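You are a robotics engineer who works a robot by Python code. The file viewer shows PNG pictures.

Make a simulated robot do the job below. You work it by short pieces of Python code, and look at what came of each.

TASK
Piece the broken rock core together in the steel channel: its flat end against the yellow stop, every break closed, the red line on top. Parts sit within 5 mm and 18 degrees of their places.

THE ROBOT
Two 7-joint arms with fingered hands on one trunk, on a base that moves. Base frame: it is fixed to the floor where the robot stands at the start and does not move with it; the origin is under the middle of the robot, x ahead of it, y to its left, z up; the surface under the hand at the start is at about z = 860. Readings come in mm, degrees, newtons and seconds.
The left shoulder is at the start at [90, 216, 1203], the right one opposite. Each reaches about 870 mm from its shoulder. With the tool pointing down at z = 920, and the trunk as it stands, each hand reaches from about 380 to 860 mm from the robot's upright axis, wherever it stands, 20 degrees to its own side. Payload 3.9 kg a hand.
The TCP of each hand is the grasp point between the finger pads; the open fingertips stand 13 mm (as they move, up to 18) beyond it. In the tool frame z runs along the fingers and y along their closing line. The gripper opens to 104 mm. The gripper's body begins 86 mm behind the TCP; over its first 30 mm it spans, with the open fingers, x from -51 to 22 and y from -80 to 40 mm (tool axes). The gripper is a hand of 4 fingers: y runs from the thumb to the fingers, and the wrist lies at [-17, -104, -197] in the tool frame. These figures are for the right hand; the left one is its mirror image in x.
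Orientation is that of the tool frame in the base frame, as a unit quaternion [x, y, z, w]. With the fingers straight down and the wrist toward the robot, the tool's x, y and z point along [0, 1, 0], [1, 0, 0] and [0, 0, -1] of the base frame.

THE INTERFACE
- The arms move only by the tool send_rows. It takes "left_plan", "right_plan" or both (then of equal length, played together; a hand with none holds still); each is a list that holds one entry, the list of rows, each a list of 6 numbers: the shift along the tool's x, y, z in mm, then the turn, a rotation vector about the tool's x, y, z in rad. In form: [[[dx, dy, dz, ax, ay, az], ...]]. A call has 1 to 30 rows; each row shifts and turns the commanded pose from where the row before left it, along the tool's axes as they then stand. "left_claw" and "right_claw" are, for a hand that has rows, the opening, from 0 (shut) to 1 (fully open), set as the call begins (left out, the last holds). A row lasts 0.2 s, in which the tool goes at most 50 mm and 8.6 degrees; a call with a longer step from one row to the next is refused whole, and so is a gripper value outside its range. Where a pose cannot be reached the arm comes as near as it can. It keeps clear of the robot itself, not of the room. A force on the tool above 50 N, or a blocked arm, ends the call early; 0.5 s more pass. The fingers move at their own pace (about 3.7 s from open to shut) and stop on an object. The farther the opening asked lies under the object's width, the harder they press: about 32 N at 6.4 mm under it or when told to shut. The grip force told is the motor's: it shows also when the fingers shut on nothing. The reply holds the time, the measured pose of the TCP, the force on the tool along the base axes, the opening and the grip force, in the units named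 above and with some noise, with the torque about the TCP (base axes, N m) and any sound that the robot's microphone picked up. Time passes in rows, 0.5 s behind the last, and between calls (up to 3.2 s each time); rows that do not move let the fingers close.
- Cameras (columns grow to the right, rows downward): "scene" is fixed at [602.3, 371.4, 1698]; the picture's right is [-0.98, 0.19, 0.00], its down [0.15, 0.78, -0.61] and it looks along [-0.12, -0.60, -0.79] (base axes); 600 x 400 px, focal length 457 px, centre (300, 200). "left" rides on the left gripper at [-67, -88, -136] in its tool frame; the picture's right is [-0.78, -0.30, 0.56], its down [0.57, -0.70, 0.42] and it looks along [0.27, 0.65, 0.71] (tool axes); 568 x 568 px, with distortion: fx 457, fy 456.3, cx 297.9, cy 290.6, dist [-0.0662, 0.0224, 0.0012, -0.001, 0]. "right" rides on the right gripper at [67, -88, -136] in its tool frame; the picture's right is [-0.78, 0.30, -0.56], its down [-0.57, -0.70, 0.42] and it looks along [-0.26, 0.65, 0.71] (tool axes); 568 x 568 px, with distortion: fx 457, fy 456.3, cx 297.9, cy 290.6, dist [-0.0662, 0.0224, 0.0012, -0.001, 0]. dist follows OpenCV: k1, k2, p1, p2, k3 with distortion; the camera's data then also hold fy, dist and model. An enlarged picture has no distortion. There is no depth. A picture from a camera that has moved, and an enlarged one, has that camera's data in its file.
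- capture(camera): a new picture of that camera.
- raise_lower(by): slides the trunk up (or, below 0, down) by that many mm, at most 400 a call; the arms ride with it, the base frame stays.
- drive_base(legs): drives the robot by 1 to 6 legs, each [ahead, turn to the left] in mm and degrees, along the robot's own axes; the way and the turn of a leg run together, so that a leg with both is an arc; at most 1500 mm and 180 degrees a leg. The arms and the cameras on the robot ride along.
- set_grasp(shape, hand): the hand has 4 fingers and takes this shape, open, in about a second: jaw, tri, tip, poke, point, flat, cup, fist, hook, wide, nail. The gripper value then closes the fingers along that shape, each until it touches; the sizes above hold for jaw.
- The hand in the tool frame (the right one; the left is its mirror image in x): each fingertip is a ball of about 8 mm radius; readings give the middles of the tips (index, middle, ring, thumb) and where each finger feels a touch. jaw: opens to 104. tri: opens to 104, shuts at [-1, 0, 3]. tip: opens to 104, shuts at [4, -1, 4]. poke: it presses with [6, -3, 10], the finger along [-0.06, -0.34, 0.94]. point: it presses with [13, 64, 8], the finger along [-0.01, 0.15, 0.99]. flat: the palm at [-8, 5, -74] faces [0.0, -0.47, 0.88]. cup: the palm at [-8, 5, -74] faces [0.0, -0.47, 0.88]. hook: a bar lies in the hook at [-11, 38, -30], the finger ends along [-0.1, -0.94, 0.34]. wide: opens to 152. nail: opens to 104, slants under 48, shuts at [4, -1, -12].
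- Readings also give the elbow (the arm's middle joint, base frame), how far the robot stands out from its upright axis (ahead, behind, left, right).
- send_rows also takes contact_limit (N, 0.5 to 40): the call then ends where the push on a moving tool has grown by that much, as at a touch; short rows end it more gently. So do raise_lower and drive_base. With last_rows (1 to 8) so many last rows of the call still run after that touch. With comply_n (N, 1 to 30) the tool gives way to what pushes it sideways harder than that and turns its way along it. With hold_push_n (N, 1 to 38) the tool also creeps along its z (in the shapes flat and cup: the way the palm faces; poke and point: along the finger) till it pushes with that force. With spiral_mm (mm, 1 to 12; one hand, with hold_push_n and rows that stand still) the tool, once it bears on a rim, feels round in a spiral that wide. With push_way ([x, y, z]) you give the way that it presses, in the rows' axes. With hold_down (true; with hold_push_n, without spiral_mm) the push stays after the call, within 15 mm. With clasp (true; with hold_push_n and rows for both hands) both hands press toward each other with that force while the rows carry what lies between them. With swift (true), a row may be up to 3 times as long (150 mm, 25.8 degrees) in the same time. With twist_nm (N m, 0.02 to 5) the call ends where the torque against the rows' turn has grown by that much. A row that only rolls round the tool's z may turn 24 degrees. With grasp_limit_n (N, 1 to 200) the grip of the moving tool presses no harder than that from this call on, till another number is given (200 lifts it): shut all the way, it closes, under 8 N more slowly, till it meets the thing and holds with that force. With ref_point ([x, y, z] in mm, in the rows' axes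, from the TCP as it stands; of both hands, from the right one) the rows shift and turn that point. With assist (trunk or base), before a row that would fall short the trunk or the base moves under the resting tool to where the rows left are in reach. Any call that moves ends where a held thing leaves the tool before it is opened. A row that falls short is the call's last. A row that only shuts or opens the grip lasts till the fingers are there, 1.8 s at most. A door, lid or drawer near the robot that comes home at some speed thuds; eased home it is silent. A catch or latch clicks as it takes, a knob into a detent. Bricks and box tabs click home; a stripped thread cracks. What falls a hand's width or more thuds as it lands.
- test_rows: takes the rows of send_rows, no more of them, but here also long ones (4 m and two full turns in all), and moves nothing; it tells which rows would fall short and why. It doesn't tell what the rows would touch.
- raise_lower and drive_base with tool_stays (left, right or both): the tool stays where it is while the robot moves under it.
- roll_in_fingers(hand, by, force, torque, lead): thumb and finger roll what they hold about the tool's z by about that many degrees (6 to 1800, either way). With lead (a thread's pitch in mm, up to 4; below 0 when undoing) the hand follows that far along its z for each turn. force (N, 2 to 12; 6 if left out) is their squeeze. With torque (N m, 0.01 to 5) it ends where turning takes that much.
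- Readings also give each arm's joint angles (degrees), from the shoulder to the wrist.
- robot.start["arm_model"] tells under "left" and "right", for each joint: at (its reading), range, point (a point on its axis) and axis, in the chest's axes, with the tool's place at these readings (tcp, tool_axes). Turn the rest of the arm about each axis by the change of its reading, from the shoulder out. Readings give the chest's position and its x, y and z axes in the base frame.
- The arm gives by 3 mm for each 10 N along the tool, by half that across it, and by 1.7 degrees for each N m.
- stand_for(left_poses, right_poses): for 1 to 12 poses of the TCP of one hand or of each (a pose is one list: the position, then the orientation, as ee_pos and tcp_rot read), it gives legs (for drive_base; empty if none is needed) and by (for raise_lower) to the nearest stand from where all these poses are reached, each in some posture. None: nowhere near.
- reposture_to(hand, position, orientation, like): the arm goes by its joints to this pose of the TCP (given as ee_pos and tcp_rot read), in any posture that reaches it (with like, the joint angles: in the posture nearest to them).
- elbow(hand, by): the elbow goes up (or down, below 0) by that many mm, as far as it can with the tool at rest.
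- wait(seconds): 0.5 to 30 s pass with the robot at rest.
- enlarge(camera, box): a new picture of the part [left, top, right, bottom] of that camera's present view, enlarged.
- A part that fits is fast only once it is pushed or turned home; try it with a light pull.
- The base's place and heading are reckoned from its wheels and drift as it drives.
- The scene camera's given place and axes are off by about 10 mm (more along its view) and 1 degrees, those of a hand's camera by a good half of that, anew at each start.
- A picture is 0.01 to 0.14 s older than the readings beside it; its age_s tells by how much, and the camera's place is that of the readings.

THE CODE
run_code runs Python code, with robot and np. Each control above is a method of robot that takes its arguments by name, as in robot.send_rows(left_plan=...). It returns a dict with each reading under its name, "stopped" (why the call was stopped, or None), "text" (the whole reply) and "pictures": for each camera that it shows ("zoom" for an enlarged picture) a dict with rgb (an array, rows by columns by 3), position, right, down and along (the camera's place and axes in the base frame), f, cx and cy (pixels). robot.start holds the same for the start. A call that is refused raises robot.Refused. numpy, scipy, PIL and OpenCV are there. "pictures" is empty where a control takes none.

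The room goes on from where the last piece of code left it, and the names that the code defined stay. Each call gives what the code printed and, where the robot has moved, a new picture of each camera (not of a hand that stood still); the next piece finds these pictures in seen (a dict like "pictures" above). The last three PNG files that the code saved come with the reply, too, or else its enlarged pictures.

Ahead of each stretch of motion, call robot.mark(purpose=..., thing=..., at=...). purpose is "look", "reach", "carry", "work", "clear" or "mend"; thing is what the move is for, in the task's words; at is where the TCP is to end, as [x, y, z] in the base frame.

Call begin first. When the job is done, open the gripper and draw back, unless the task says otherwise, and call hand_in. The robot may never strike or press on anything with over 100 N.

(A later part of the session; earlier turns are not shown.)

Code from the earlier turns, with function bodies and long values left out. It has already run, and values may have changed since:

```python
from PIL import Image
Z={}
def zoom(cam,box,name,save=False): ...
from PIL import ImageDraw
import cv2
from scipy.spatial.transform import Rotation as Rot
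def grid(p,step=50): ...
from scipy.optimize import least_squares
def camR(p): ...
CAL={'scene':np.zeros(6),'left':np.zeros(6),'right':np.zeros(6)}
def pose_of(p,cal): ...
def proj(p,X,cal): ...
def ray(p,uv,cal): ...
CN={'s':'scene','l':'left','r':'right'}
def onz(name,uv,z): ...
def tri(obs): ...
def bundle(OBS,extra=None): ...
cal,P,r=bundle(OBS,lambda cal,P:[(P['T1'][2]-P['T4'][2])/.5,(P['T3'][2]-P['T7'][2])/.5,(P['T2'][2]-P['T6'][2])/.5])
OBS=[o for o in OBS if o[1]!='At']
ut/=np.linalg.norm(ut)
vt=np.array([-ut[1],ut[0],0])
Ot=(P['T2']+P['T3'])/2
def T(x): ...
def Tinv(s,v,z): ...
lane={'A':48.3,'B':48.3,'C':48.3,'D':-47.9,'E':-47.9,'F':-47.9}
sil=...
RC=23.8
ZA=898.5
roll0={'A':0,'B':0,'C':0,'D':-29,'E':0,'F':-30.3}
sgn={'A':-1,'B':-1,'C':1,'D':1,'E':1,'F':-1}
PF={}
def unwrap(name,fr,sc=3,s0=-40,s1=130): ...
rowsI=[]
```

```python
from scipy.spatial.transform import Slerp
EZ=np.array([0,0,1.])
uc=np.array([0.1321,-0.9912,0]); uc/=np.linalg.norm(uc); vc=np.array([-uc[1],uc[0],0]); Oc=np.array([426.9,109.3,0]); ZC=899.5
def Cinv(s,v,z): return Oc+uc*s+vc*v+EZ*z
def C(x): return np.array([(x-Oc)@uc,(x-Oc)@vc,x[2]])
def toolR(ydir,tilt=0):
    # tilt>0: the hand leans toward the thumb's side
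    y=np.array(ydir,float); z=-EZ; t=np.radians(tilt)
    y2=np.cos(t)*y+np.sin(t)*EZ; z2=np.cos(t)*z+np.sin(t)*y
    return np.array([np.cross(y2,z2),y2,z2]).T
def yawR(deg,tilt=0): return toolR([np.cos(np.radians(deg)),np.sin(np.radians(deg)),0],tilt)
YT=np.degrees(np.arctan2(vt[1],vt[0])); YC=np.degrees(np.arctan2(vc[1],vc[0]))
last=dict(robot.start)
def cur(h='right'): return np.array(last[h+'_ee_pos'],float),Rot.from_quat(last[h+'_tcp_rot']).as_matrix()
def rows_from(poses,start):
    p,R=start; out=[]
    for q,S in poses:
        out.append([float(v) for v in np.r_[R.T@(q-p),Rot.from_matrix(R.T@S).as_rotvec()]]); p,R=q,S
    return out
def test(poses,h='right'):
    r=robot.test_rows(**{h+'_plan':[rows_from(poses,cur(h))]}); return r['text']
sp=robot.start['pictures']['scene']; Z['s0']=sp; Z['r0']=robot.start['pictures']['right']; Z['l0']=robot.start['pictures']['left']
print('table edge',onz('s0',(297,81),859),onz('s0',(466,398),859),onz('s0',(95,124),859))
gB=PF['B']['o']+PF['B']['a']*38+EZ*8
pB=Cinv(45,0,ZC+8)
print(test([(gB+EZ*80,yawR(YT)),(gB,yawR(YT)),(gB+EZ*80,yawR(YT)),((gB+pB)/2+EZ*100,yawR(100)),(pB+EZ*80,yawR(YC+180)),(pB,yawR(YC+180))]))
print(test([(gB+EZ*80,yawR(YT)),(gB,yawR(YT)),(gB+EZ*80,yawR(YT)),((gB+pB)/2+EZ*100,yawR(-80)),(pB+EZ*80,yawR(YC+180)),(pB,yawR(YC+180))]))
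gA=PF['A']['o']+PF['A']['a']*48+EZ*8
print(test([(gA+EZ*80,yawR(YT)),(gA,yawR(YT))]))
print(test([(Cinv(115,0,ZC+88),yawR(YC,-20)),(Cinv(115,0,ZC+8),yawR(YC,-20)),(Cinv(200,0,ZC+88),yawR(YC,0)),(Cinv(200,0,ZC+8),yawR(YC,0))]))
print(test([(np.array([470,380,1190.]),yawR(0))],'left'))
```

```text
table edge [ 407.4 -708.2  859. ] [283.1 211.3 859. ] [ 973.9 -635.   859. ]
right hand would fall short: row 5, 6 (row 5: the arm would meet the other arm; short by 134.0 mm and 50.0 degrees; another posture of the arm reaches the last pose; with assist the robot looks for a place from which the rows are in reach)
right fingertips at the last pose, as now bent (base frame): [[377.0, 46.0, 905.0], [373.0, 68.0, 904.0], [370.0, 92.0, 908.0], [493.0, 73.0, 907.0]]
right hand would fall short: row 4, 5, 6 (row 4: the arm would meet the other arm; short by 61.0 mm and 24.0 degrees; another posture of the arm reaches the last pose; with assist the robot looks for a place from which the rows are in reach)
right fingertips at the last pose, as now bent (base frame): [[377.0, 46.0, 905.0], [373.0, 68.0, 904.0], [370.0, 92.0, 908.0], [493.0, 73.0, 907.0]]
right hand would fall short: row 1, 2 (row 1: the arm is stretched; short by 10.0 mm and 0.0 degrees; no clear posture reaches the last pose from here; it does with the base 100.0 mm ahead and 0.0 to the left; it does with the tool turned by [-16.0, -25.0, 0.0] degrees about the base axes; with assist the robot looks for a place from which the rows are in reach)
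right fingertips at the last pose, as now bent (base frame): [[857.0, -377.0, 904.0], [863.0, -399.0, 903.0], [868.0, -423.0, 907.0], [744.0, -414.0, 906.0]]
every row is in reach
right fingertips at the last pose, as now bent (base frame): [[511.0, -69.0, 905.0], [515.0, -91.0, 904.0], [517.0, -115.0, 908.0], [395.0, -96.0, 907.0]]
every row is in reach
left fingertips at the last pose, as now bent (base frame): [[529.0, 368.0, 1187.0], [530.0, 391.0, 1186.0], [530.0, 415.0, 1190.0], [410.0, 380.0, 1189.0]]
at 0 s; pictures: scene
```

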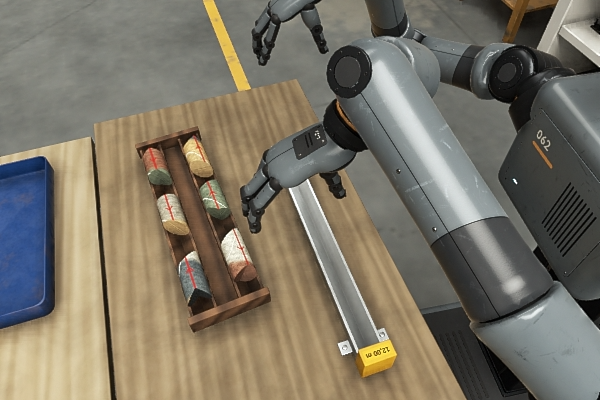

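```python
AM=robot.start['arm_model']
def fk(h,q,chest):
    m=AM[h]; R=np.eye(3); t=np.zeros(3); pts=[]
    for i in range(7):
        a=np.array(m['axis'][i]); a=a/np.linalg.norm(a); p=np.array(m['point'][i])
        pts.append(R@p+t+chest)
        Ri=Rot.from_rotvec(a*np.radians(q[i]-m['at'][i])).as_matrix()
        t=R@(p-Ri@p)+t; R=R@Ri
    return R@np.array(m['tcp'])+t+chest, R@np.array(m['tool_axes']).T, np.array(pts)
def ik(h,p,R,q0,chest):
    rg=np.array(AM[h]['range']); mid=rg.mean(1); hw=(rg[:,1]-rg[:,0])/2
    def res(q):
        pp,RR,_=fk(h,q,chest)
        return np.r_[pp-p,Rot.from_matrix(R.T@RR).as_rotvec()*300,(q-q0)*0.02,((q-mid)/hw)**3*0.6]
    s=least_squares(res,np.clip(q0,rg[:,0]+.01,rg[:,1]-.01),bounds=(rg[:,0],rg[:,1])); return s.x,np.linalg.norm(s.fun[:6])
def lin(a,b,n):
    sl=Slerp([0,1],Rot.from_matrix([a[1],b[1]]))
    return [(a[0]+(b[0]-a[0])*t,sl(t).as_matrix()) for t in np.arange(1,n+1)/n]
def sim(poses,h='right',dch=np.zeros(3)):
    q=np.array(last[h+'_joint angles']); ch=np.array(last['chest position'])+dch; a=cur(h)
    for b in poses:
        e=0
        for p,R in lin(a,b,8): q,ee=ik(h,p,R,q,ch); e=max(e,ee)
        print(b[0],q,round(e,1),'elbow',fk(h,q,ch)[2][3]); a=b
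for mid in (100,-80):
    print(mid); sim([(gB+EZ*80,yawR(YT)),(gB,yawR(YT)),(gB+EZ*80,yawR(YT)),((gB+pB)/2+EZ*100,yawR(mid)),(pB+EZ*80,yawR(YC+180)),(pB,yawR(YC+180))])
gF=PF['F']['o']+PF['F']['a']*53+EZ*8; pF=Cinv(300,0,ZC+8); pA=Cinv(385,0,ZC+8)
for mid in (100,-80):
    print('F',mid); sim([(gF+EZ*80,yawR(YT,10)),(gF,yawR(YT,10)),((gF+pF)/2+EZ*100,yawR(mid)),(pF+EZ*80,yawR(YC+180,-20)),(pF,yawR(YC+180,-20))])
for mid in (100,-80):
    print('A',mid); sim([(gA+EZ*80,yawR(YT,10)),(gA,yawR(YT,10)),((gA+pA)/2+EZ*100,yawR(mid,10)),(pA+EZ*80,yawR(YC+180,10)),(pA,yawR(YC+180,10))])
for t in (4,8,12): print(t,test([(gA+EZ*80,yawR(YT,t)),(gA,yawR(YT,t))]))
```

```text
100
[ 770.2 -260.6  986.5] [ 59.2  41.4 -34.6  65.7  54.2 -67.6  11.8] 0.0 elbow [ 332.6 -354.  1107.6]
[ 770.2 -260.6  906.5] [ 54.6  39.1 -38.4  62.3  52.8 -58.6  11.5] 0.0 elbow [ 324.4 -349.3 1080.5]
[ 770.2 -260.6  986.5] [ 60.2  43.1 -37.7  66.1  56.6 -66.2  12.9] 0.0 elbow [ 331.9 -359.1 1114.2]
[ 601.5  -98.  1007. ] [ 61.   43.  -36.1  83.9 100.1 -89.9 -52.5] 0.0 elbow [ 333.7 -358.  1118. ]
[432.8  64.7 987.5] [  83.4   21.9  -63.8   84.3  120.7 -108.6 -101.9] 0.0 elbow [ 380.2 -221.5 1176.6]
[432.8  64.7 907.5] [  85.6   20.8  -78.7   81.4  122.4  -96.8 -110.5] 0.0 elbow [ 380.3 -212.6 1178.8]
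-80
[ 770.2 -260.6  986.5] [ 59.2  41.4 -34.6  65.7  54.2 -67.6  11.8] 0.0 elbow [ 332.6 -354.  1107.6]
[ 770.2 -260.6  906.5] [ 54.6  39.1 -38.4  62.3  52.8 -58.6  11.5] 0.0 elbow [ 324.4 -349.3 1080.5]
[ 770.2 -260.6  986.5] [ 60.2  43.1 -37.7  66.1  56.6 -66.2  12.9] 0.0 elbow [ 331.9 -359.1 1114.2]
[ 601.5  -98.  1007. ] [  89.2   38.3  -80.5   91.7   76.2 -115.   147.5] 0.0 elbow [ 370.7 -290.7 1222.6]
[432.8  64.7 987.5] [ 103.5   -6.4 -132.7   20.5  164.  -115.   172. ] 230.6 elbow [ 343.7  -74.7 1202.2]
[432.8  64.7 907.5] [  86.9  -15.2 -137.3    2.   164.  -115.   172. ] 228.6 elbow [ 322.3  -64.  1114.6]
F 100
[ 641.4 -125.3  986.5] [ 40.6  47.  -38.5 112.2  32.3 -71.7  45.1] 0.0 elbow [ 269.9 -398.4 1047.9]
[ 641.4 -125.3  906.5] [ 35.2  45.8 -44.4 107.7  24.5 -62.2  47.7] 0.0 elbow [ 250.9 -397.7 1024.5]
[ 554.  -156.7 1007. ] [ 52.9  56.8 -33.4  97.7 107.5 -88.2 -52.5] 0.0 elbow [ 287.3 -421.  1122.8]
[ 466.5 -188.1  987.5] [  66.8   69.6  -56.   121.9  107.9 -103.1 -119.2] 0.0 elbow [ 275.2 -442.9 1195.7]
[ 466.5 -188.1  907.5] [  71.2   69.4  -74.4  121.2  101.7  -89.4 -122.2] 0.0 elbow [ 280.8 -438.1 1200.9]
F -80
[ 641.4 -125.3  986.5] [ 40.6  47.  -38.5 112.2  32.3 -71.7  45.1] 0.0 elbow [ 269.9 -398.4 1047.9]
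[ 641.4 -125.3  906.5] [ 35.2  45.8 -44.4 107.7  24.5 -62.2  47.7] 0.0 elbow [ 250.9 -397.7 1024.5]
[ 554.  -156.7 1007. ] [  86.6   53.1  -80.1  110.4   78.1 -115.   151.7] 0.0 elbow [ 341.6 -360.2 1232. ]
[ 466.5 -188.1  987.5] [ 132.4   46.1 -147.    95.8  164.   -70.6  172. ] 131.3 elbow [ 294.5 -286.9 1400.1]
[ 466.5 -188.1  907.5] [ 123.2   43.6 -147.    96.8  164.   -59.2  172. ] 130.3 elbow [ 323.3 -286.3 1363.1]
A 100
[ 801.8 -402.1  986.5] [ 60.6  42.8 -22.1  44.6  61.3 -56.3 -15.5] 0.0 elbow [ 332.6 -361.9 1122. ]
[ 801.8 -402.1  906.5] [ 58.6  38.4 -23.3  36.1  63.9 -48.  -22.1] 0.0 elbow [ 335.4 -345.4 1102.8]
[ 639.8 -337.2 1007. ] [  71.3   43.8  -22.5   30.1   95.7 -112.7  -93.7] 0.0 elbow [ 347.7 -351.  1172.2]
[ 477.8 -272.3  987.5] [  93.6   63.   -95.1   89.6  132.2 -114.7 -143.1] 0.0 elbow [ 313.  -392.2 1266.3]
[ 477.8 -272.3  907.5] [  87.6   58.   -99.1   86.7  127.5 -106.9 -146.7] 0.0 elbow [ 328.  -381.5 1233.9]
A -80
[ 801.8 -402.1  986.5] [ 60.6  42.8 -22.1  44.6  61.3 -56.3 -15.5] 0.0 elbow [ 332.6 -361.9 1122. ]
[ 801.8 -402.1  906.5] [ 58.6  38.4 -23.3  36.1  63.9 -48.  -22.1] 0.0 elbow [ 335.4 -345.4 1102.8]
[ 639.8 -337.2 1007. ] [  44.9   13.5   -7.3   77.4  -30.5 -115.    74.1] 0.0 elbow [ 308.7 -254.7 1003.4]
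[ 477.8 -272.3  987.5] [ 106.3  -20.7  127.6   71.2 -125.4 -114.7  139.7] 10.8 elbow [ 327.6  -49.1 1206.3]
[ 477.8 -272.3  907.5] [ 100.3  -19.8  132.4   67.2 -123.5 -107.5  145.3] 0.0 elbow [ 333.9  -60.1 1179.7]
4 right hand would fall short: row 2 (row 2: the arm is stretched; short by 30.0 mm and 0.0 degrees; the last pose is in reach with the trunk moved by -50.0 mm; with assist the robot looks for a place from which the rows are in reach)
right fingertips at the last pose, as now bent (base frame): [[858.0, -377.0, 908.0], [864.0, -399.0, 907.0], [868.0, -423.0, 911.0], [744.0, -414.0, 902.0]]
8 every row is in reach
right fingertips at the last pose, as now bent (base frame): [[857.0, -377.0, 912.0], [863.0, -399.0, 911.0], [867.0, -423.0, 915.0], [745.0, -414.0, 898.0]]
12 every row is in reach
right fingertips at the last pose, as now bent (base frame): [[857.0, -377.0, 916.0], [863.0, -399.0, 915.0], [867.0, -423.0, 919.0], [745.0, -414.0, 893.0]]
at 0 s; pictures: scene
```

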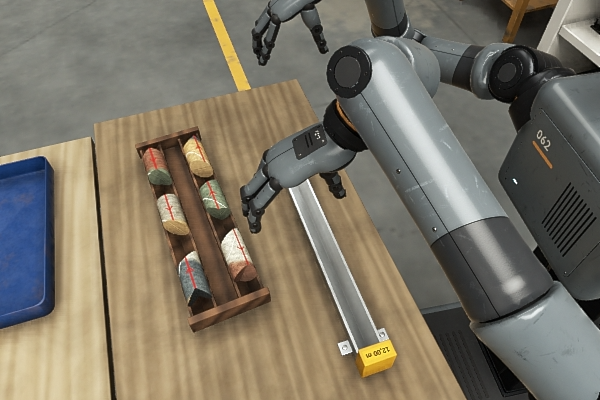

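```python
from scipy.ndimage import gaussian_filter1d
LOG=[]
def upd(r):
    for k,v in r.items():
        if k not in('pictures',): last[k]=v
    LOG.append({k:v for k,v in r.items() if k!='pictures'}); return r
def show(r):
    print('t',r.get('t'),'stopped',r['stopped'])
    for k in ('right_ee_pos','right_contact_force','right_torque','right_gripper_width','right_grasp_force','right_fingertips','right_joint angles','chest position'): print(' ',k,r.get(k))
    for k in r:
        if k not in robot.start: print('  +',k,r[k])
def ytp(R):
    x=R[:,0]; yaw=np.degrees(np.arctan2(-x[0],x[1])); 
    if yaw<-90: yaw+=360
    return yaw,np.degrees(np.arctan2(R[2,1],-R[2,2])),np.degrees(np.arcsin(x[2]))
def path(wps,h='right',vmax=40,wmax=7.5,smooth=0.6,ramp=2.0):
    # wps: (pos,yaw,tilt); rounded corners, eased start and end
    p0,R0=cur(h); y0,t0,_=ytp(R0)
    W=np.array([np.r_[p0,y0,t0]]+[np.r_[p,y,t] for p,y,t in wps])
    d=np.diff(W,axis=0); seg=np.maximum(np.linalg.norm(d[:,:3],axis=1)/vmax,np.linalg.norm(d[:,3:],axis=1)/wmax)+1e-6
    S=np.r_[0,np.cumsum(seg)]; N=1000; s=np.linspace(0,S[-1],N)
    Q=np.array([np.interp(s,S,W[:,i]) for i in range(5)]).T
    E=np.vstack([2*Q[0]-Q[:0:-1],Q,2*Q[-1]-Q[-2::-1]])
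    Q=gaussian_filter1d(E,min(smooth/S[-1]*N,200),axis=0)[N-1:2*N-1]
    n=int(np.ceil(S[-1]+ramp)); tt=np.linspace(0,n,2001); v=np.minimum(1,np.minimum(tt,n-tt)/max(ramp,1e-3)); c=np.cumsum(v); c/=c[-1]
    u=np.interp(np.arange(1,n+1),tt,c)*S[-1]
    G=np.array([np.interp(u,s,Q[:,i]) for i in range(5)]).T
    return [(g[:3],yawR(g[3],g[4])) for g in G]
def go(poses,claw=None,**kw):
    a={'right_plan':[rows_from(poses,cur())]}
    if claw is not None: a['right_claw']=claw
    r=upd(robot.send_rows(**a,**kw)); show(r); return r
gB=PF['B']['o']+PF['B']['a']*38
hov=gB+EZ*62
robot.mark(purpose='reach',thing='grey core piece with the flat end',at=(gB+EZ*8).tolist())
r=upd(robot.set_grasp(shape='tri',hand='right')); show(r)
pr=path([(hov+EZ*40,YT,0),(hov,YT,0)])
n=len(pr); l0=cur('left'); tt=np.arange(1,n+1)/n; e=tt*tt*(3-2*tt)
pl=[(l0[0]+(np.array([470,380,1190.])-l0[0])*x,l0[1]) for x in e]
print(n,robot.test_rows(right_plan=[rows_from(pr,cur())],left_plan=[rows_from(pl,l0)])['text'])
r=go(pr,claw=0.68,left_plan=[rows_from(pl,l0)])
print(r['text'])
```

```text
t 0.9 stopped None
  right_ee_pos [474.3, -377.1, 1187.6]
  right_contact_force [0.6, -0.7, -0.1]
  right_torque [0.0, 0.0, 0.0]
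  right_gripper_width 103.9
  right_grasp_force 0.1
  right_fingertips [[11.9, 59.8, 3.4], [-10.5, 60.0, 3.9], [-30.9, -7.4, -51.6], [0.3, -60.7, 1.2]]
  right_joint angles [28.0, 61.2, 21.6, 125.4, 67.8, -115.0, 29.5]
  chest position [-0.0, -0.8, 1179.5]
13 every row is in reach
left fingertips at the last pose, as now bent (base frame): [[530.0, 368.0, 1188.0], [531.0, 391.0, 1187.0], [531.0, 415.0, 1191.0], [411.0, 380.0, 1190.0]]
right fingertips at the last pose, as now bent (base frame): [[826.0, -235.0, 957.0], [832.0, -257.0, 956.0], [771.0, -291.0, 1011.0], [712.0, -273.0, 959.0]]
t 4.0 stopped None
  right_ee_pos [771.3, -260.4, 961.0]
  right_contact_force [-0.3, 0.0, 0.0]
  right_torque [-0.04, 0.0, -0.02]
  right_gripper_width 70.2
  right_grasp_force 0.0
  right_fingertips [[10.9, 43.2, 4.0], [-10.6, 42.7, 3.7], [-30.4, -7.0, -53.8], [-0.4, -44.0, 3.5]]
  right_joint angles [57.0, 38.9, -32.6, 64.0, 51.4, -66.0, 10.4]
  chest position [-0.2, -0.7, 1179.3]
  + left joints allow a turn about the tool's z of [0.0, -70.0]
  + right joints allow a turn about the tool's z of [80.0, -30.0]
t: 4.0
left_ee_pos: [471.5, 381.8, 1190.2]
left_tcp_rot: [0.707, 0.707, 0.001, 0.0]
left_contact_force: [0.2, 0.4, 0.2]
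left_torque: [0.0, 0.0, 0.0]
left_gripper_width: 103.6
left_grasp_force: 0.1
left_shape: jaw
left_fingertips: [[-12.8, 59.0, 3.5], [11.4, 60.8, 3.6], [34.7, 60.1, -0.2], [0.4, -60.4, 0.6]]
left_joint angles: [67.7, 123.7, -52.9, 107.5, -66.9, 64.4, -171.4]
left_elbow: [40.0, 477.1, 1315.6]
right_ee_pos: [771.3, -260.4, 961.0]
right_tcp_rot: [0.626, 0.78, 0.001, -0.001]
right_contact_force: [-0.3, 0.0, 0.0]
right_torque: [-0.04, 0.0, -0.02]
right_gripper_width: 70.2
right_grasp_force: 0.0
right_shape: tri
right_fingertips: [[10.9, 43.2, 4.0], [-10.6, 42.7, 3.7], [-30.4, -7.0, -53.8], [-0.4, -44.0, 3.5]]
right_joint angles: [57.0, 38.9, -32.6, 64.0, 51.4, -66.0, 10.4]
right_elbow: [331.1, -346.7, 1091.9]
left joints allow a turn about the tool's z of: [0.0, -70.0]
right joints allow a turn about the tool's z of: [80.0, -30.0]
trunk travel left (down, up): [-632.0, 308.0]
robot x, y, heading: [0.1, -1.0, -0.1]
stands out: [848.0, 235.0, 548.0, 424.0]
chest position: [-0.2, -0.7, 1179.3]
chest axes: [[1.0, -0.0001, 0.0], [0.0001, 1.0, 0.0], [0.0, 0.0, 1.0]]
at 4 s; pictures: scene, right, left
```

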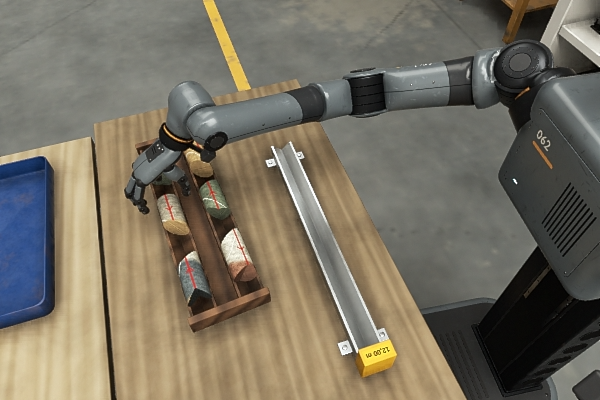

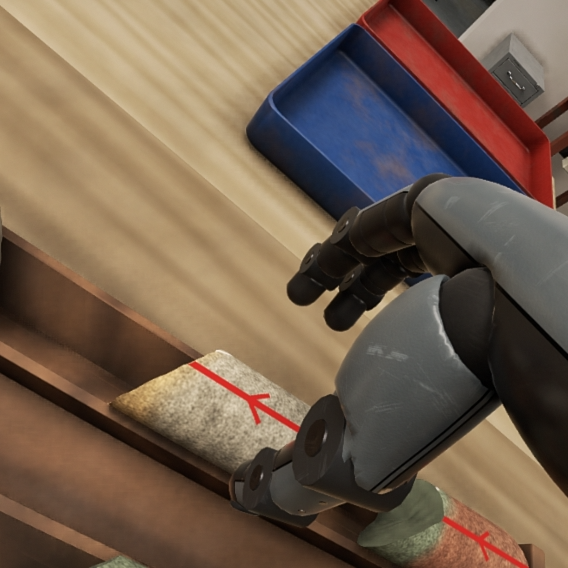

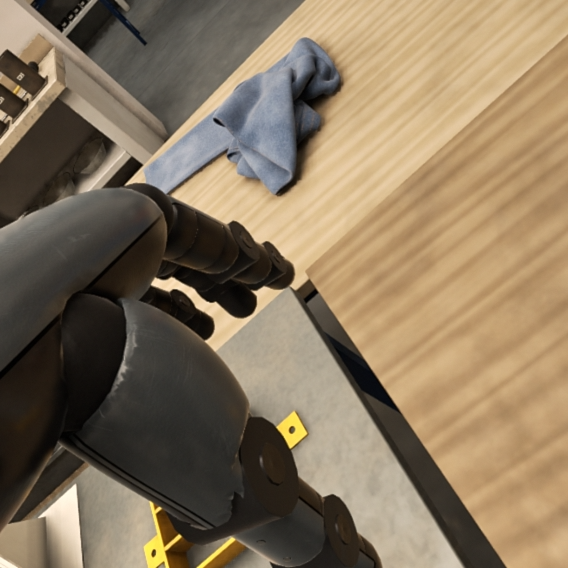

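```python
def mark_pts(name,pts,col=(0,255,255),rad=None):
    p=Z[name]; im=Image.fromarray(p['rgb'].copy()); d=ImageDraw.Draw(im); cal=CAL[CN[name[0]]]
    for k,X in pts.items():
        u,v=proj(p,X,cal); r=3 if not k.startswith('tip') else 8*p['f']/((X-pose_of(p,cal)[0])@p['along'])
        if -50<u<700 and -50<v<700:
            d.ellipse([u-r,v-r,u+r,v+r],outline=col); d.text((u+5,v+3),k,fill=col); print(name,k,round(u),round(v))
    return np.array(im)
def tips():
    p,R=cur(); return {'tip%d'%i:p+R@np.array(t) for i,t in enumerate(last['right_fingertips'])}
zoom('right',[170,250,370,450],'r1B'); zoom('right',[400,438,530,568],'r1A'); zoom('right',[190,430,310,550],'r1T')
zoom('scene',[235,125,343,197],'s_chend'); zoom('scene',[105,155,213,227],'s1hand')
pts={**P,**tips(),'scN':onz('r_chend',(189,466),864),'scF':onz('r_chend',(334,95),864)}
Image.fromarray(np.hstack([mark_pts('r1B',pts),mark_pts('r1A',pts),mark_pts('r1T',pts)])).save('a.png')
Image.fromarray(np.hstack([mark_pts('s_chend',pts),mark_pts('s1hand',pts)])).save('b.png')
```

```text
r1B Ba 222 420
r1B Bh 60 320
r1B Bt 436 556
r1B tip0 405 112
r1B tip1 507 188
r1B tip3 277 681
r1A Aa 332 437
r1A Ah 183 344
r1A At 555 579
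r1T Bt 624 76
r1T tip3 366 279
s_chend Fa 40 693
s_chend Ft -8 579
s_chend scN 358 168
s_chend scF 197 208
s1hand Aa 271 33
s1hand Ah 287 78
s1hand At 249 -38
s1hand Ba 360 305
s1hand Bh 380 364
s1hand Bt 334 221
s1hand Ca 465 627
s1hand Ch 447 566
s1hand Da 519 -48
s1hand Dt 555 40
s1hand Ea 593 202
s1hand Eh 571 148
s1hand Et 632 300
s1hand tip0 222 295
s1hand tip1 211 251
s1hand tip2 293 71
s1hand tip3 446 198
at 4 s; pictures: a.png, b.png
```

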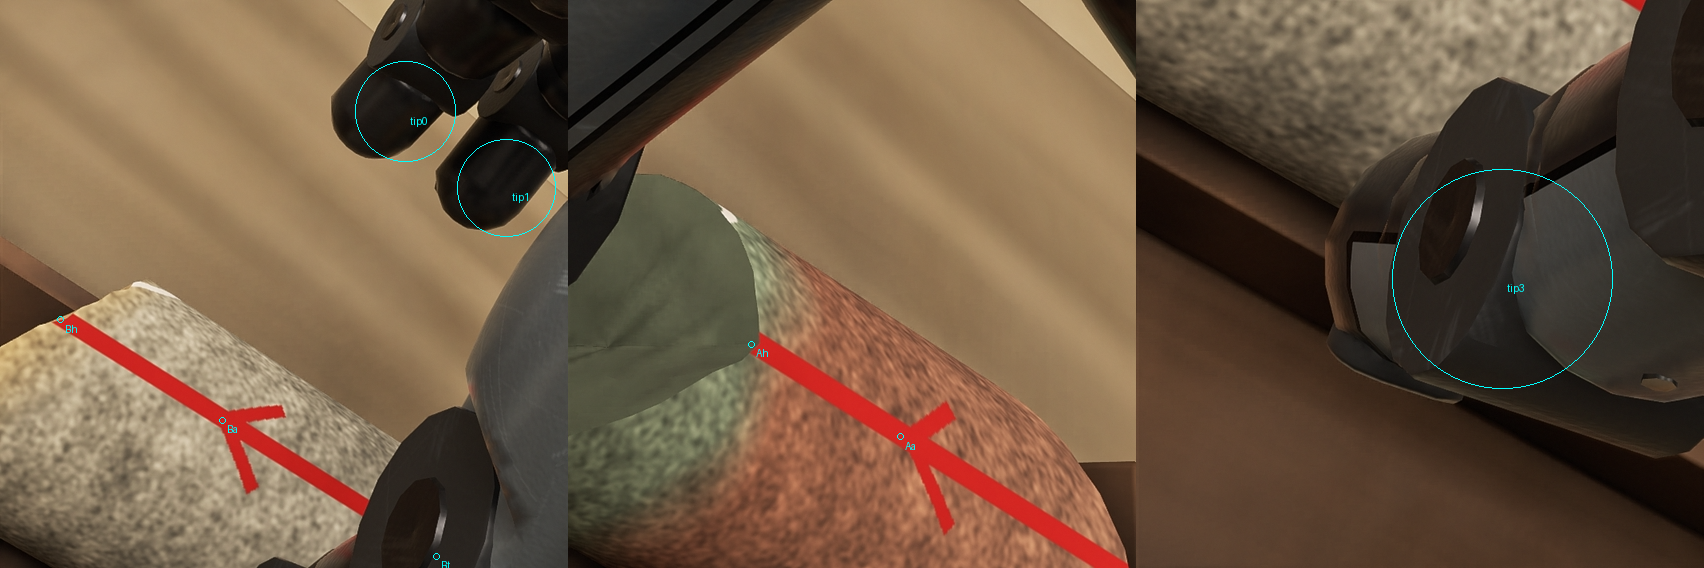

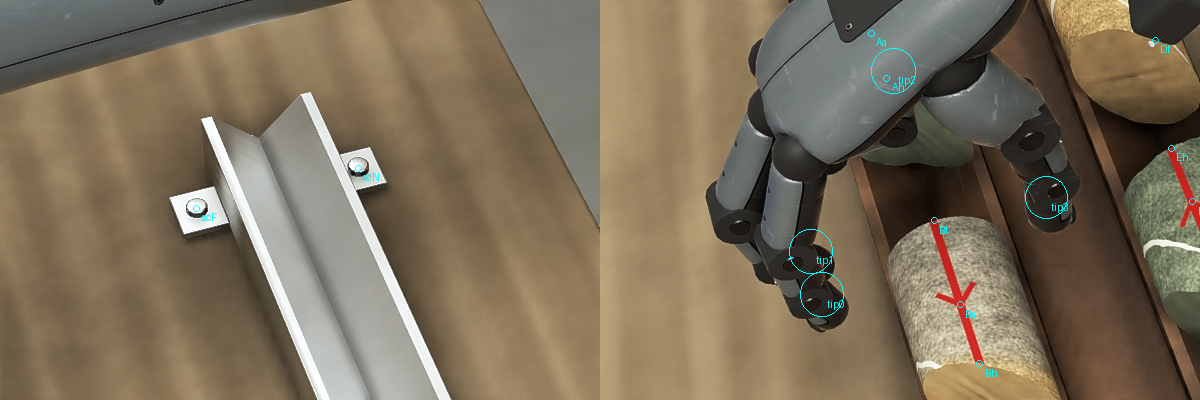

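```python
OBS+=[('r1B','Bh',63,318),('r1B','Ba',224,418),('r1A','Ah',189,343),('r1A','Aa',343,438),
('s_chend','scN',358,165),('s_chend','scF',197,206),('r_chend','scN',189,466),('r_chend','scF',334,95),
('s_chend','Vb',259,137),('r_chend','Vb',398,317),('s_chend','rFo',202,119),('r_chend','rFo',475,182),('s_chend','rFi',212,117),('r_chend','rFi',468,202),
('s_chend','rNi',301,95),('r_chend','rNi',396,411),('s_chend','rNo',310,93),('r_chend','rNo',389,436),
('s_chend','tabF2',169,197),('r_chend','tabF2',393,76),('s_chend','tabF1',183,234),('r_chend','tabF1',298,38),('s_chend','tabN2',371,147),('r_chend','tabN2',221,536),('s_chend','tabN1',387,182),('r_chend','tabN1',110,503)]
ex=lambda cal,P:[(P['T1'][2]-P['T4'][2])/.5,(P['T3'][2]-P['T7'][2])/.5,(P['T2'][2]-P['T6'][2])/.5,(P['Aa'][2]-P['Ea'][2])/.5,(P['Ca'][2]-P['Ba'][2])/.5]
cal,P2,r=bundle(OBS,ex); CAL.update(cal)
print({k:np.round(v,2).tolist() for k,v in cal.items()}); print(np.abs(r).max(),r.std())
for k,v in P2.items(): print(k,v,T(v) if k in P else C(v), v-P[k] if k in P else '')
p,R=cur()
print('index',R.T@(tri([('r1B',375,115),('s1hand',226,311)])-p),'thumb',R.T@(tri([('r1T',285,265),('s1hand',452,212)])-p))
for nm,uv,z in [('screw far',(165,178),865),('screw near',(373,106),865),('stop top far in',(241,194),920),('stop top near in',(414,134),920),('stop bottom far in',(224,260),859.5),('stop bottom far',(260,349),859.5),('stop top far out',(276,285),920)]: print(nm,C(onz('s_stop',uv,z)))
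```

```text
{'scene': [-2.01, -4.29, -0.31, 0.37, -0.35, 0.18], 'left': [-0.4, -0.81, 4.61, 0.02, -0.03, -0.14], 'right': [-1.19, 1.1, -5.62, 0.14, -0.32, 0.16]}
1.1964012102123038 0.30152229970192873
Aa [ 802.9 -404.7  922.5] [393.7  48.8 922.5] [0.2 0.6 1.5]
Ah [ 796.9 -377.6  922.1] [366.   48.9 922.1] [0.4 0.5 1. ]
Ba [ 769.4 -254.3  922.2] [239.6  48.9 922.2] [0.3 0.3 1.1]
Bh [ 762.7 -224.6  922.1] [209.2  48.8 922.1] [0.4 0.1 0.8]
Bt [ 778.5 -297.5  922.7] [283.8  48.4 922.7] [0.4 0.3 1. ]
Ca [ 736.2 -104.7  922.3] [ 86.4  49.1 922.3] [0.6 0.  0.6]
Ch [ 741.4 -130.3  923.2] [112.5  48.6 923.2] [0.5 0.1 0.8]
Ct [726.  -58.7 923. ] [ 39.3  49.1 923. ] [0.5 0.  0.9]
Da [ 699.3 -434.8  919.3] [400.5 -58.8 919.3] [0.5 0.6 0.9]
Dh [ 707.5 -472.3  920.3] [439.  -59.  920.3] [0.5 0.6 1. ]
Dt [ 687.3 -379.8  919.5] [344.2 -58.6 919.5] [0.5 0.4 0.8]
Ea [ 678.2 -287.   922.6] [251.7 -47.2 922.6] [0.7 0.1 0.4]
Eh [ 684.4 -315.8  923.5] [281.2 -47.4 923.5] [0.5 0.3 0.7]
Et [ 666.9 -235.5  922.9] [198.9 -47.1 922.9] [0.6 0.1 0.6]
Fa [ 630.1 -126.8  919.9] [ 84.9 -59.3 919.9] [0.6 0.2 0.7]
Fh [622.3 -91.4 919.9] [ 48.7 -59.2 919.9] [0.6 0.2 0.7]
Ft [ 641.8 -179.6  919.8] [138.9 -59.4 919.8] [0.6 0.  0.5]
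T1 [744.4   0.4 896.8] [-14.4  79.9 896.8] [ 0.6 -0.   0.8]
T2 [747.7 -13.6 896.9] [ -0.1  80.1 896.9] [ 0.6 -0.   1. ]
T3 [592.6 -48.4 896.3] [  0.2 -78.8 896.3] [0.7 0.2 0.9]
T4 [589.1 -34.5 896.7] [-14.1 -79.3 896.7] [0.7 0.2 0.8]
T5 [589.5 -34.6 859.5] [-13.9 -78.9 859.5] [0.8 0.2 0.7]
T6 [ 699.6 -530.3  896.9] [493.9 -79.3 896.9] [0.5 0.8 1. ]
T7 [ 697.5 -516.5  896.3] [479.8 -78.4 896.3] [0.6 0.7 0.9]
Vb [ 500.  -433.8  868.2] [548.    0.7 868.2] 
rFi [ 521.  -431.   888.1] [548.   21.9 888.1] 
rFo [ 525.4 -430.6  888. ] [548.2  26.3 888. ] 
rNi [ 479.6 -436.3  888.3] [547.8 -19.9 888.3] 
rNo [ 475.2 -437.5  887.6] [548.4 -24.3 887.6] 
scF [ 533.8 -399.3  866. ] [518.3  38.8 866. ] 
scN [ 458.8 -409.3  866.4] [518.3 -36.9 866.4] 
tabF1 [ 541.9 -387.   862.6] [507.1  48.5 862.6] 
tabF2 [ 544.9 -409.8  863.1] [530.1  48.4 863.1] 
tabN1 [ 447.8 -399.6  863.2] [507.2 -46.6 863.2] 
tabN2 [ 450.9 -422.   863.7] [529.8 -46.4 863.7] 
index [13.3 44.4  9.9] thumb [  4.4 -44.1   6.7]
screw far [ 29.7  39.3 865. ]
screw near [ 29.9 -36.7 865. ]
stop top far in [  0.2  30.1 920. ]
stop top near in [  0.2 -28.8 920. ]
stop bottom far in [ -0.2  30.1 859.5]
stop bottom far [-30.2  30.3 859.5]
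stop top far out [-28.9  31.  920. ]
at 4 s; pictures: none, as the robot has not moved
```

```python
P.update(P2); Oc=Oc+vc*1.0; ZC=901.0; ZA=899.0
P['At']=onz('sA',(266,101),922.6)
lane={'A':48.8,'B':48.8,'C':48.8,'D':-47.2,'E':-47.2,'F':-47.2}
for k in 'ABCDEF':
    st=T(P[k+'t'])[0]; sh=T(P[k+'h'])[0]; PF[k]['o']=Tinv(st,lane[k],ZA); PF[k]['L']=abs(sh-st)
def rect(name,inv,srange,vrange,z,sc=8,step=10):
    p=Z[name]; cal=CAL[CN[name[0]]]
    S,V=np.meshgrid(np.arange(*srange,1/sc),np.arange(vrange[1],vrange[0],-1/sc))
    o=inv(0,0,z); X=o+S[...,None]*(inv(1,0,z)-o)+V[...,None]*(inv(0,1,z)-o)
    uv=proj(p,X,cal).astype(np.float32)
    im=Image.fromarray(cv2.remap(p['rgb'],uv[...,0],uv[...,1],cv2.INTER_CUBIC)); d=ImageDraw.Draw(im)
    for v in range(int(np.ceil(vrange[0]/step))*step,int(vrange[1]),step):
        y=(vrange[1]-v)*sc; d.line([(0,y),(10,y)],fill=(0,255,255)); d.text((12,y-5),str(v),fill=(0,255,255))
        for s in range(int(np.ceil(srange[0]/step))*step,int(srange[1]),step):
            x=(s-srange[0])*sc; d.ellipse([x-1,y-1,x+1,y+1],fill=(0,255,255))
    for s in range(int(np.ceil(srange[0]/step))*step,int(srange[1]),step):
        x=(s-srange[0])*sc; d.line([(x,0),(x,10)],fill=(0,255,255)); d.text((x+2,10),str(s),fill=(0,255,255))
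    return np.array(im)
zoom('right',[0,220,200,420],'r1L'); zoom('scene',[150,210,250,277],'s1L'); zoom('scene',[150,210,250,277],'s1L')
ims=[rect(n,Tinv,(140,190),(-35,90),890,6) for n in ('s1L','r1L','rC')]
Image.fromarray(np.clip(np.hstack(ims)*1.6,0,255).astype(np.uint8)).save('a.png')
```

```text
at 4 s; pictures: a.png
```

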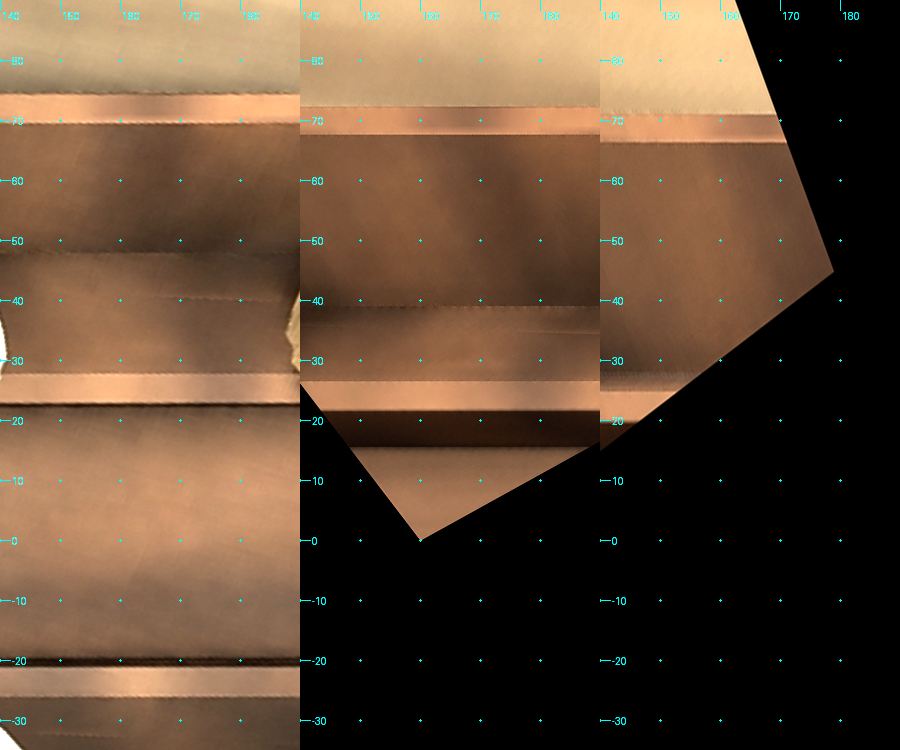

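```python
gB=PF['B']['o']+PF['B']['a']*37+EZ*5.5
robot.mark(purpose='reach',thing='grey core piece with the flat end',at=gB.tolist())
r=go(path([(gB,YT,0)],vmax=25))
def still(n=1): return [[[0,0,0,0,0,0]]*n]
r=upd(robot.send_rows(right_plan=still(1),right_claw=0.0,grasp_limit_n=26)); show(r)
print(r['text'])
```

```text
t 5.4 stopped None
  right_ee_pos [769.0, -262.4, 903.6]
  right_contact_force [-0.5, -0.3, 0.0]
  right_torque [0.04, -0.02, 0.02]
  right_gripper_width 70.2
  right_grasp_force 0.1
  right_fingertips [[10.9, 43.2, 4.0], [-10.6, 42.7, 3.7], [-30.4, -7.0, -53.8], [-0.4, -44.0, 3.5]]
  right_joint angles [53.0, 36.9, -33.7, 62.0, 49.5, -60.4, 9.7]
  chest position [-0.0, -0.6, 1179.3]
  + right joints allow a turn about the tool's z of [80.0, -30.0]
t 7.5 stopped None
  right_ee_pos [769.4, -262.4, 903.5]
  right_contact_force [-0.3, 0.6, 0.7]
  right_torque [-0.01, 0.01, 0.01]
  right_gripper_width 39.8
  right_grasp_force 26.1
  right_fingertips [[9.6, 28.6, 4.1], [-11.4, 29.2, 4.2], [-30.5, -6.7, -58.7], [0.7, -27.7, 3.0]]
  right_joint angles [53.1, 36.8, -33.7, 61.8, 49.5, -60.4, 9.7]
  chest position [0.1, -0.6, 1179.3]
  + left_mean force [0.07, -0.05, -0.3]
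  + right_mean force [0.05, 0.54, -0.11]
  + right_touch [[9.2, 24.0, 4.1], [-10.9, 23.9, 3.8], None, [-0.4, -23.4, 3.2]]
  + right joints allow a turn about the tool's z of [80.0, -30.0]
t: 7.5
left_ee_pos: [469.9, 382.5, 1191.2]
left_tcp_rot: [0.707, 0.707, 0.001, 0.0]
left_contact_force: [0.0, 0.4, 1.0]
left_mean force: [0.07, -0.05, -0.3]
left_torque: [-0.03, 0.0, 0.03]
left_gripper_width: 103.6
left_grasp_force: 0.0
left_shape: jaw
left_fingertips: [[-12.8, 59.0, 3.5], [11.4, 60.8, 3.6], [34.7, 60.1, -0.2], [0.4, -60.4, 0.6]]
left_joint angles: [67.8, 123.5, -52.8, 107.4, -67.0, 64.6, -171.3]
left_elbow: [40.3, 478.9, 1312.6]
right_ee_pos: [769.4, -262.4, 903.5]
right_tcp_rot: [0.627, 0.779, 0.001, -0.001]
right_contact_force: [-0.3, 0.6, 0.7]
right_mean force: [0.05, 0.54, -0.11]
right_torque: [-0.01, 0.01, 0.01]
right_gripper_width: 39.8
right_grasp_force: 26.1
right_shape: tri
right_fingertips: [[9.6, 28.6, 4.1], [-11.4, 29.2, 4.2], [-30.5, -6.7, -58.7], [0.7, -27.7, 3.0]]
right_touch: [[9.2, 24.0, 4.1], [-10.9, 23.9, 3.8], -, [-0.4, -23.4, 3.2]]
right_joint angles: [53.1, 36.8, -33.7, 61.8, 49.5, -60.4, 9.7]
right_elbow: [323.4, -340.6, 1070.0]
right joints allow a turn about the tool's z of: [80.0, -30.0]
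trunk travel left (down, up): [-632.0, 308.0]
robot x, y, heading: [0.1, -1.0, -0.1]
stands out: [838.0, 235.0, 548.0, 420.0]
chest position: [0.1, -0.6, 1179.3]
chest axes: [[1.0, 0.0, -0.0003], [0.0, 1.0, -0.0001], [0.0003, 0.0001, 1.0]]
at 8 s; pictures: scene, right
```

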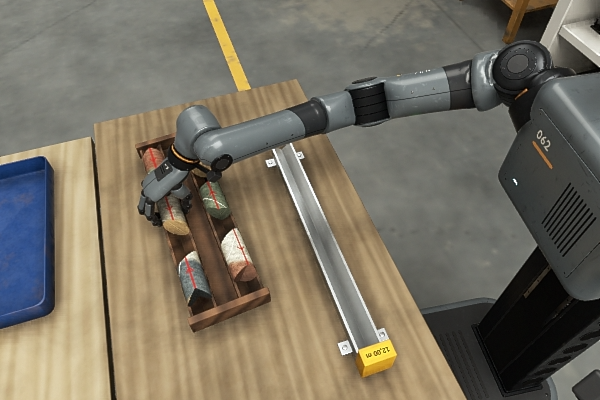

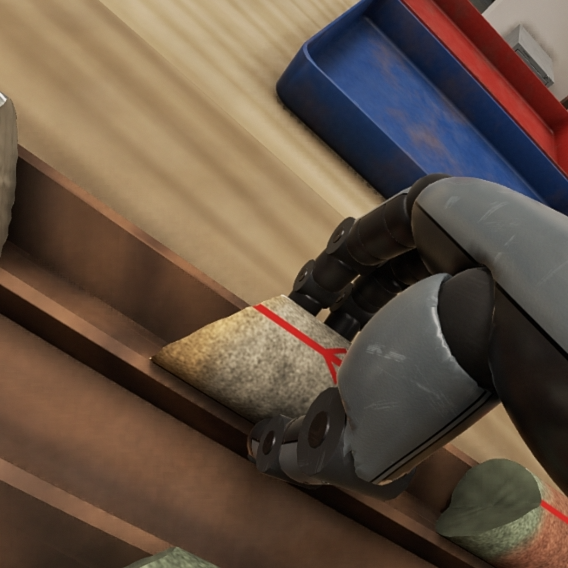

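```python
zoom('right',[140,240,360,460],'r2B')
def inhand(k):
    p,R=cur(); f=PF[k]
    return dict(o=R.T@(f['o']-p),a=R.T@f['a'],up=R.T@f['up'],side=R.T@f['side'],L=f['L'])
def world(H):
    p,R=cur(); return dict(o=p+R@H['o'],a=R@H['a'],up=R@H['up'],side=R@H['side'],L=H['L'])
H=inhand('B'); print(H)
ARW={k:abs(T(P[k+'a'])[0]-T(P[k+'t'])[0]) for k in 'ABCDEF'}
def redpts(f,k): return {'t':f['o']+f['up']*RC,'a':f['o']+f['up']*RC+f['a']*ARW[k],'h':f['o']+f['up']*RC+f['a']*f['L']}
Image.fromarray(mark_pts('r2B',redpts(world(H),'B'))).save('a.png')
p0=cur()[0]; tgt=Cinv(37+14,0,ZC+4.5)
pr=path([(p0+EZ*65,YT,0),(tgt+EZ*70+uc*10,YC+176,0),(tgt+EZ*14,YC+180,0)],wmax=8.2,vmax=38)
print(len(pr),test(pr))
```

```text
{'o': array([-36.3,   1.8,   4.4]), 'a': array([ 1., -0.,  0.]), 'up': array([ 0.,  0., -1.]), 'side': array([-0., -1., -0.]), 'L': np.float64(74.56751066602226)}
r2B t 698 441
r2B a 474 285
r2B h 300 164
27 every row is in reach
right fingertips at the last pose, as now bent (base frame): [[406.0, 45.0, 914.0], [404.0, 65.0, 914.0], [437.0, 89.0, 977.0], [461.0, 62.0, 915.0]]
at 8 s; pictures: scene, a.png
```

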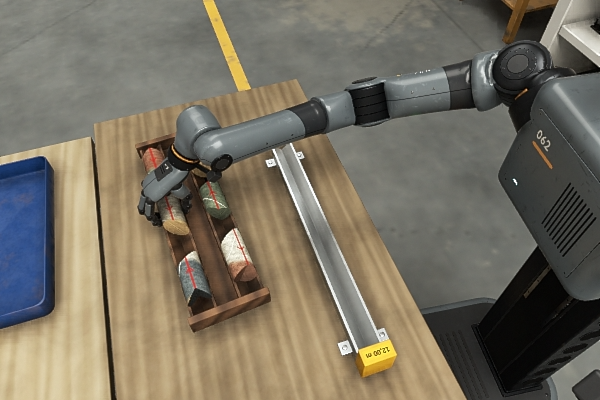

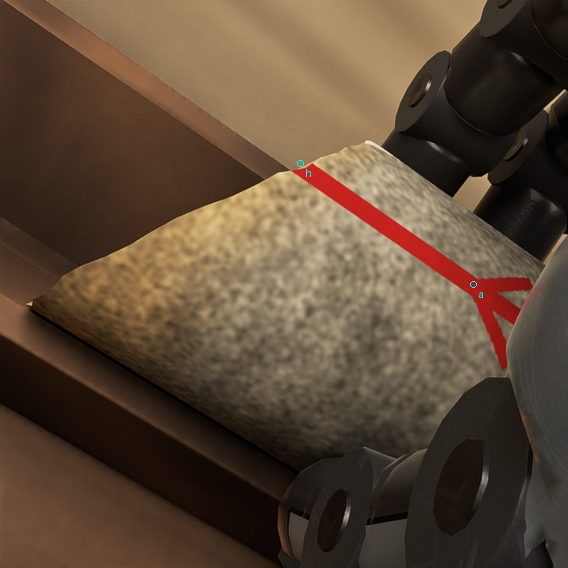

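```python
robot.mark(purpose='carry',thing='grey core piece with the flat end',at=Cinv(37,0,ZC+4.5).tolist())
r=go(pr); print(C(cur()[0]),ytp(cur()[1]))
zoom('right',[140,240,360,460],'r3B')
u,v=proj(Z['s0'],cur()[0],CAL['scene']); zoom('scene',[int(u-60),int(v-40),int(u+60),int(v+40)],'s3')
H['o'][1]=0.4
Image.fromarray(mark_pts('r3B',redpts(world(H),'B'))).save('a.png')
Image.fromarray(mark_pts('s3',redpts(world(H),'B'))).save('b.png')
```

```text
t 13.4 stopped None
  right_ee_pos [434.7, 60.8, 916.4]
  right_contact_force [-0.1, -0.1, -3.8]
  right_torque [0.01, -0.03, -0.02]
  right_gripper_width 37.8
  right_grasp_force 26.8
  right_fingertips [[9.6, 28.6, 4.1], [-11.4, 29.2, 4.2], [-29.7, -4.8, -63.8], [0.7, -27.7, 3.0]]
  right_joint angles [80.6, 21.0, -71.7, 83.0, 117.2, -102.3, -107.6]
  chest position [0.2, -0.3, 1179.2]
  + right_touch [[9.3, 24.5, 3.9], [-11.6, 23.7, 4.8], None, [-0.3, -23.2, 2.6]]
  + right joints allow a turn about the tool's z of [250.0, -80.0]
[ 49.1   0.3 916.4] (np.float64(187.95178871073858), np.float64(0.08650135992301695), np.float64(0.07525840572827233))
r3B t 692 439
r3B a 464 283
r3B h 288 161
s3 t 350 272
s3 a 298 158
s3 h 264 84
at 13 s; pictures: scene, right, a.png, b.png
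```

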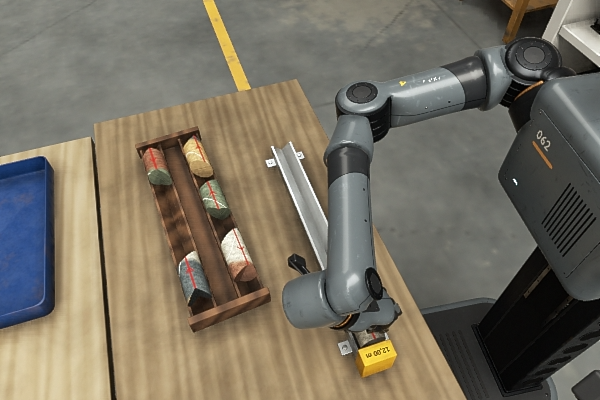

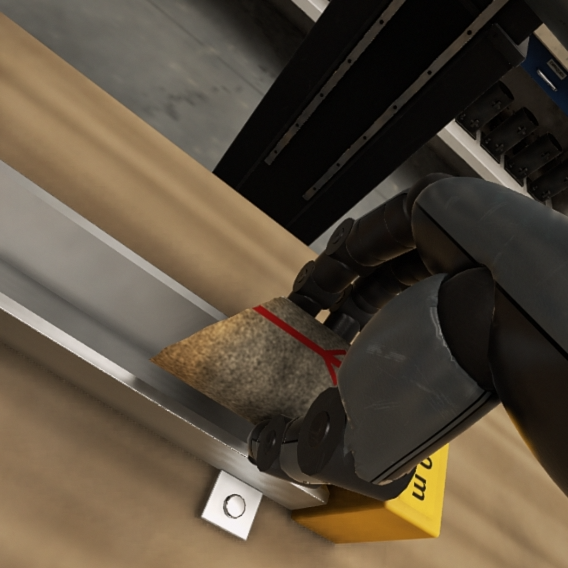

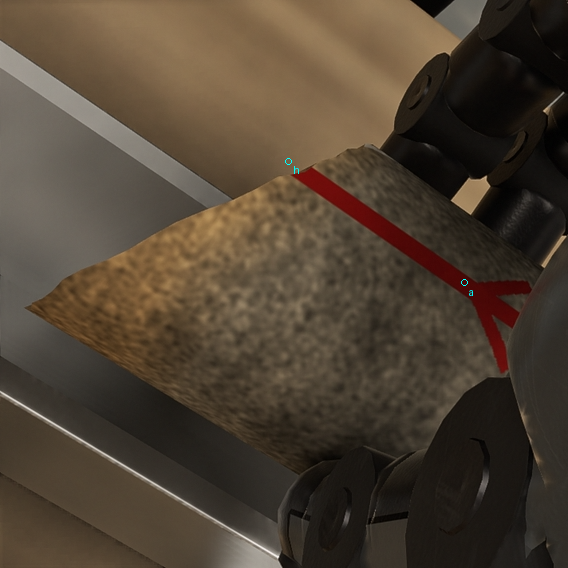

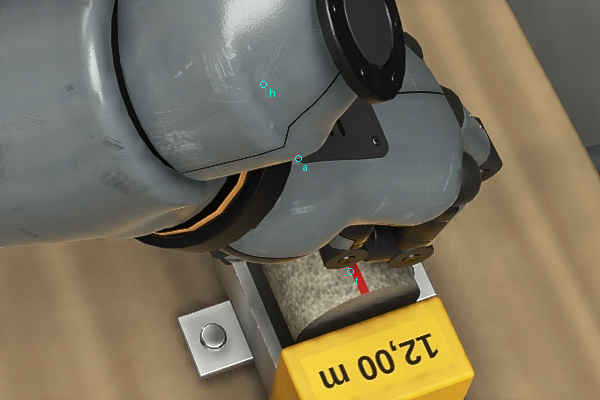

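```python
zoom('right',[180,440,300,560],'r3scr'); zoom('right',[280,398,450,568],'r3stop'); zoom('right',[0,140,240,380],'r3ch')
pts={'sc':onz('s_stop',(165,178),865),'tb1':onz('s_stop',(124,157),862.7),'tb2':onz('s_stop',(150,224),862.7),'top_out':onz('s_stop',(276,285),920),'top_in':onz('s_stop',(241,194),920),'bot_in':onz('s_stop',(224,260),859.5),'bot_out':onz('s_stop',(260,349),859.5)}
for s in (0,60,100,140,180):
    for v in (-25.3,-21,21,25.3): pts['%d,%d'%(s,v)]=Cinv(s,v,888)
Image.fromarray(np.hstack([mark_pts(n,pts) for n in ('r3scr','r3stop','r3ch')])).save('a.png')
```

```text
r3scr sc 328 315
r3scr tb1 170 369
r3scr tb2 380 483
r3scr bot_in 570 360
r3scr 60,25 227 -17
r3stop top_out 538 469
r3stop top_in 364 353
r3stop bot_in 75 391
r3stop bot_out 230 480
r3stop 0,-25 279 19
r3stop 0,-21 273 43
r3stop 0,21 209 314
r3stop 0,25 202 346
r3ch 60,-25 637 467
r3ch 60,-21 629 483
r3ch 60,21 547 670
r3ch 60,25 537 692
r3ch 100,-25 473 355
r3ch 100,-21 463 370
r3ch 100,21 349 550
r3ch 100,25 335 571
r3ch 140,-25 291 230
r3ch 140,-21 278 245
r3ch 140,21 126 414
r3ch 140,25 108 435
r3ch 180,-25 90 92
r3ch 180,-21 73 105
at 13 s; pictures: a.png
```

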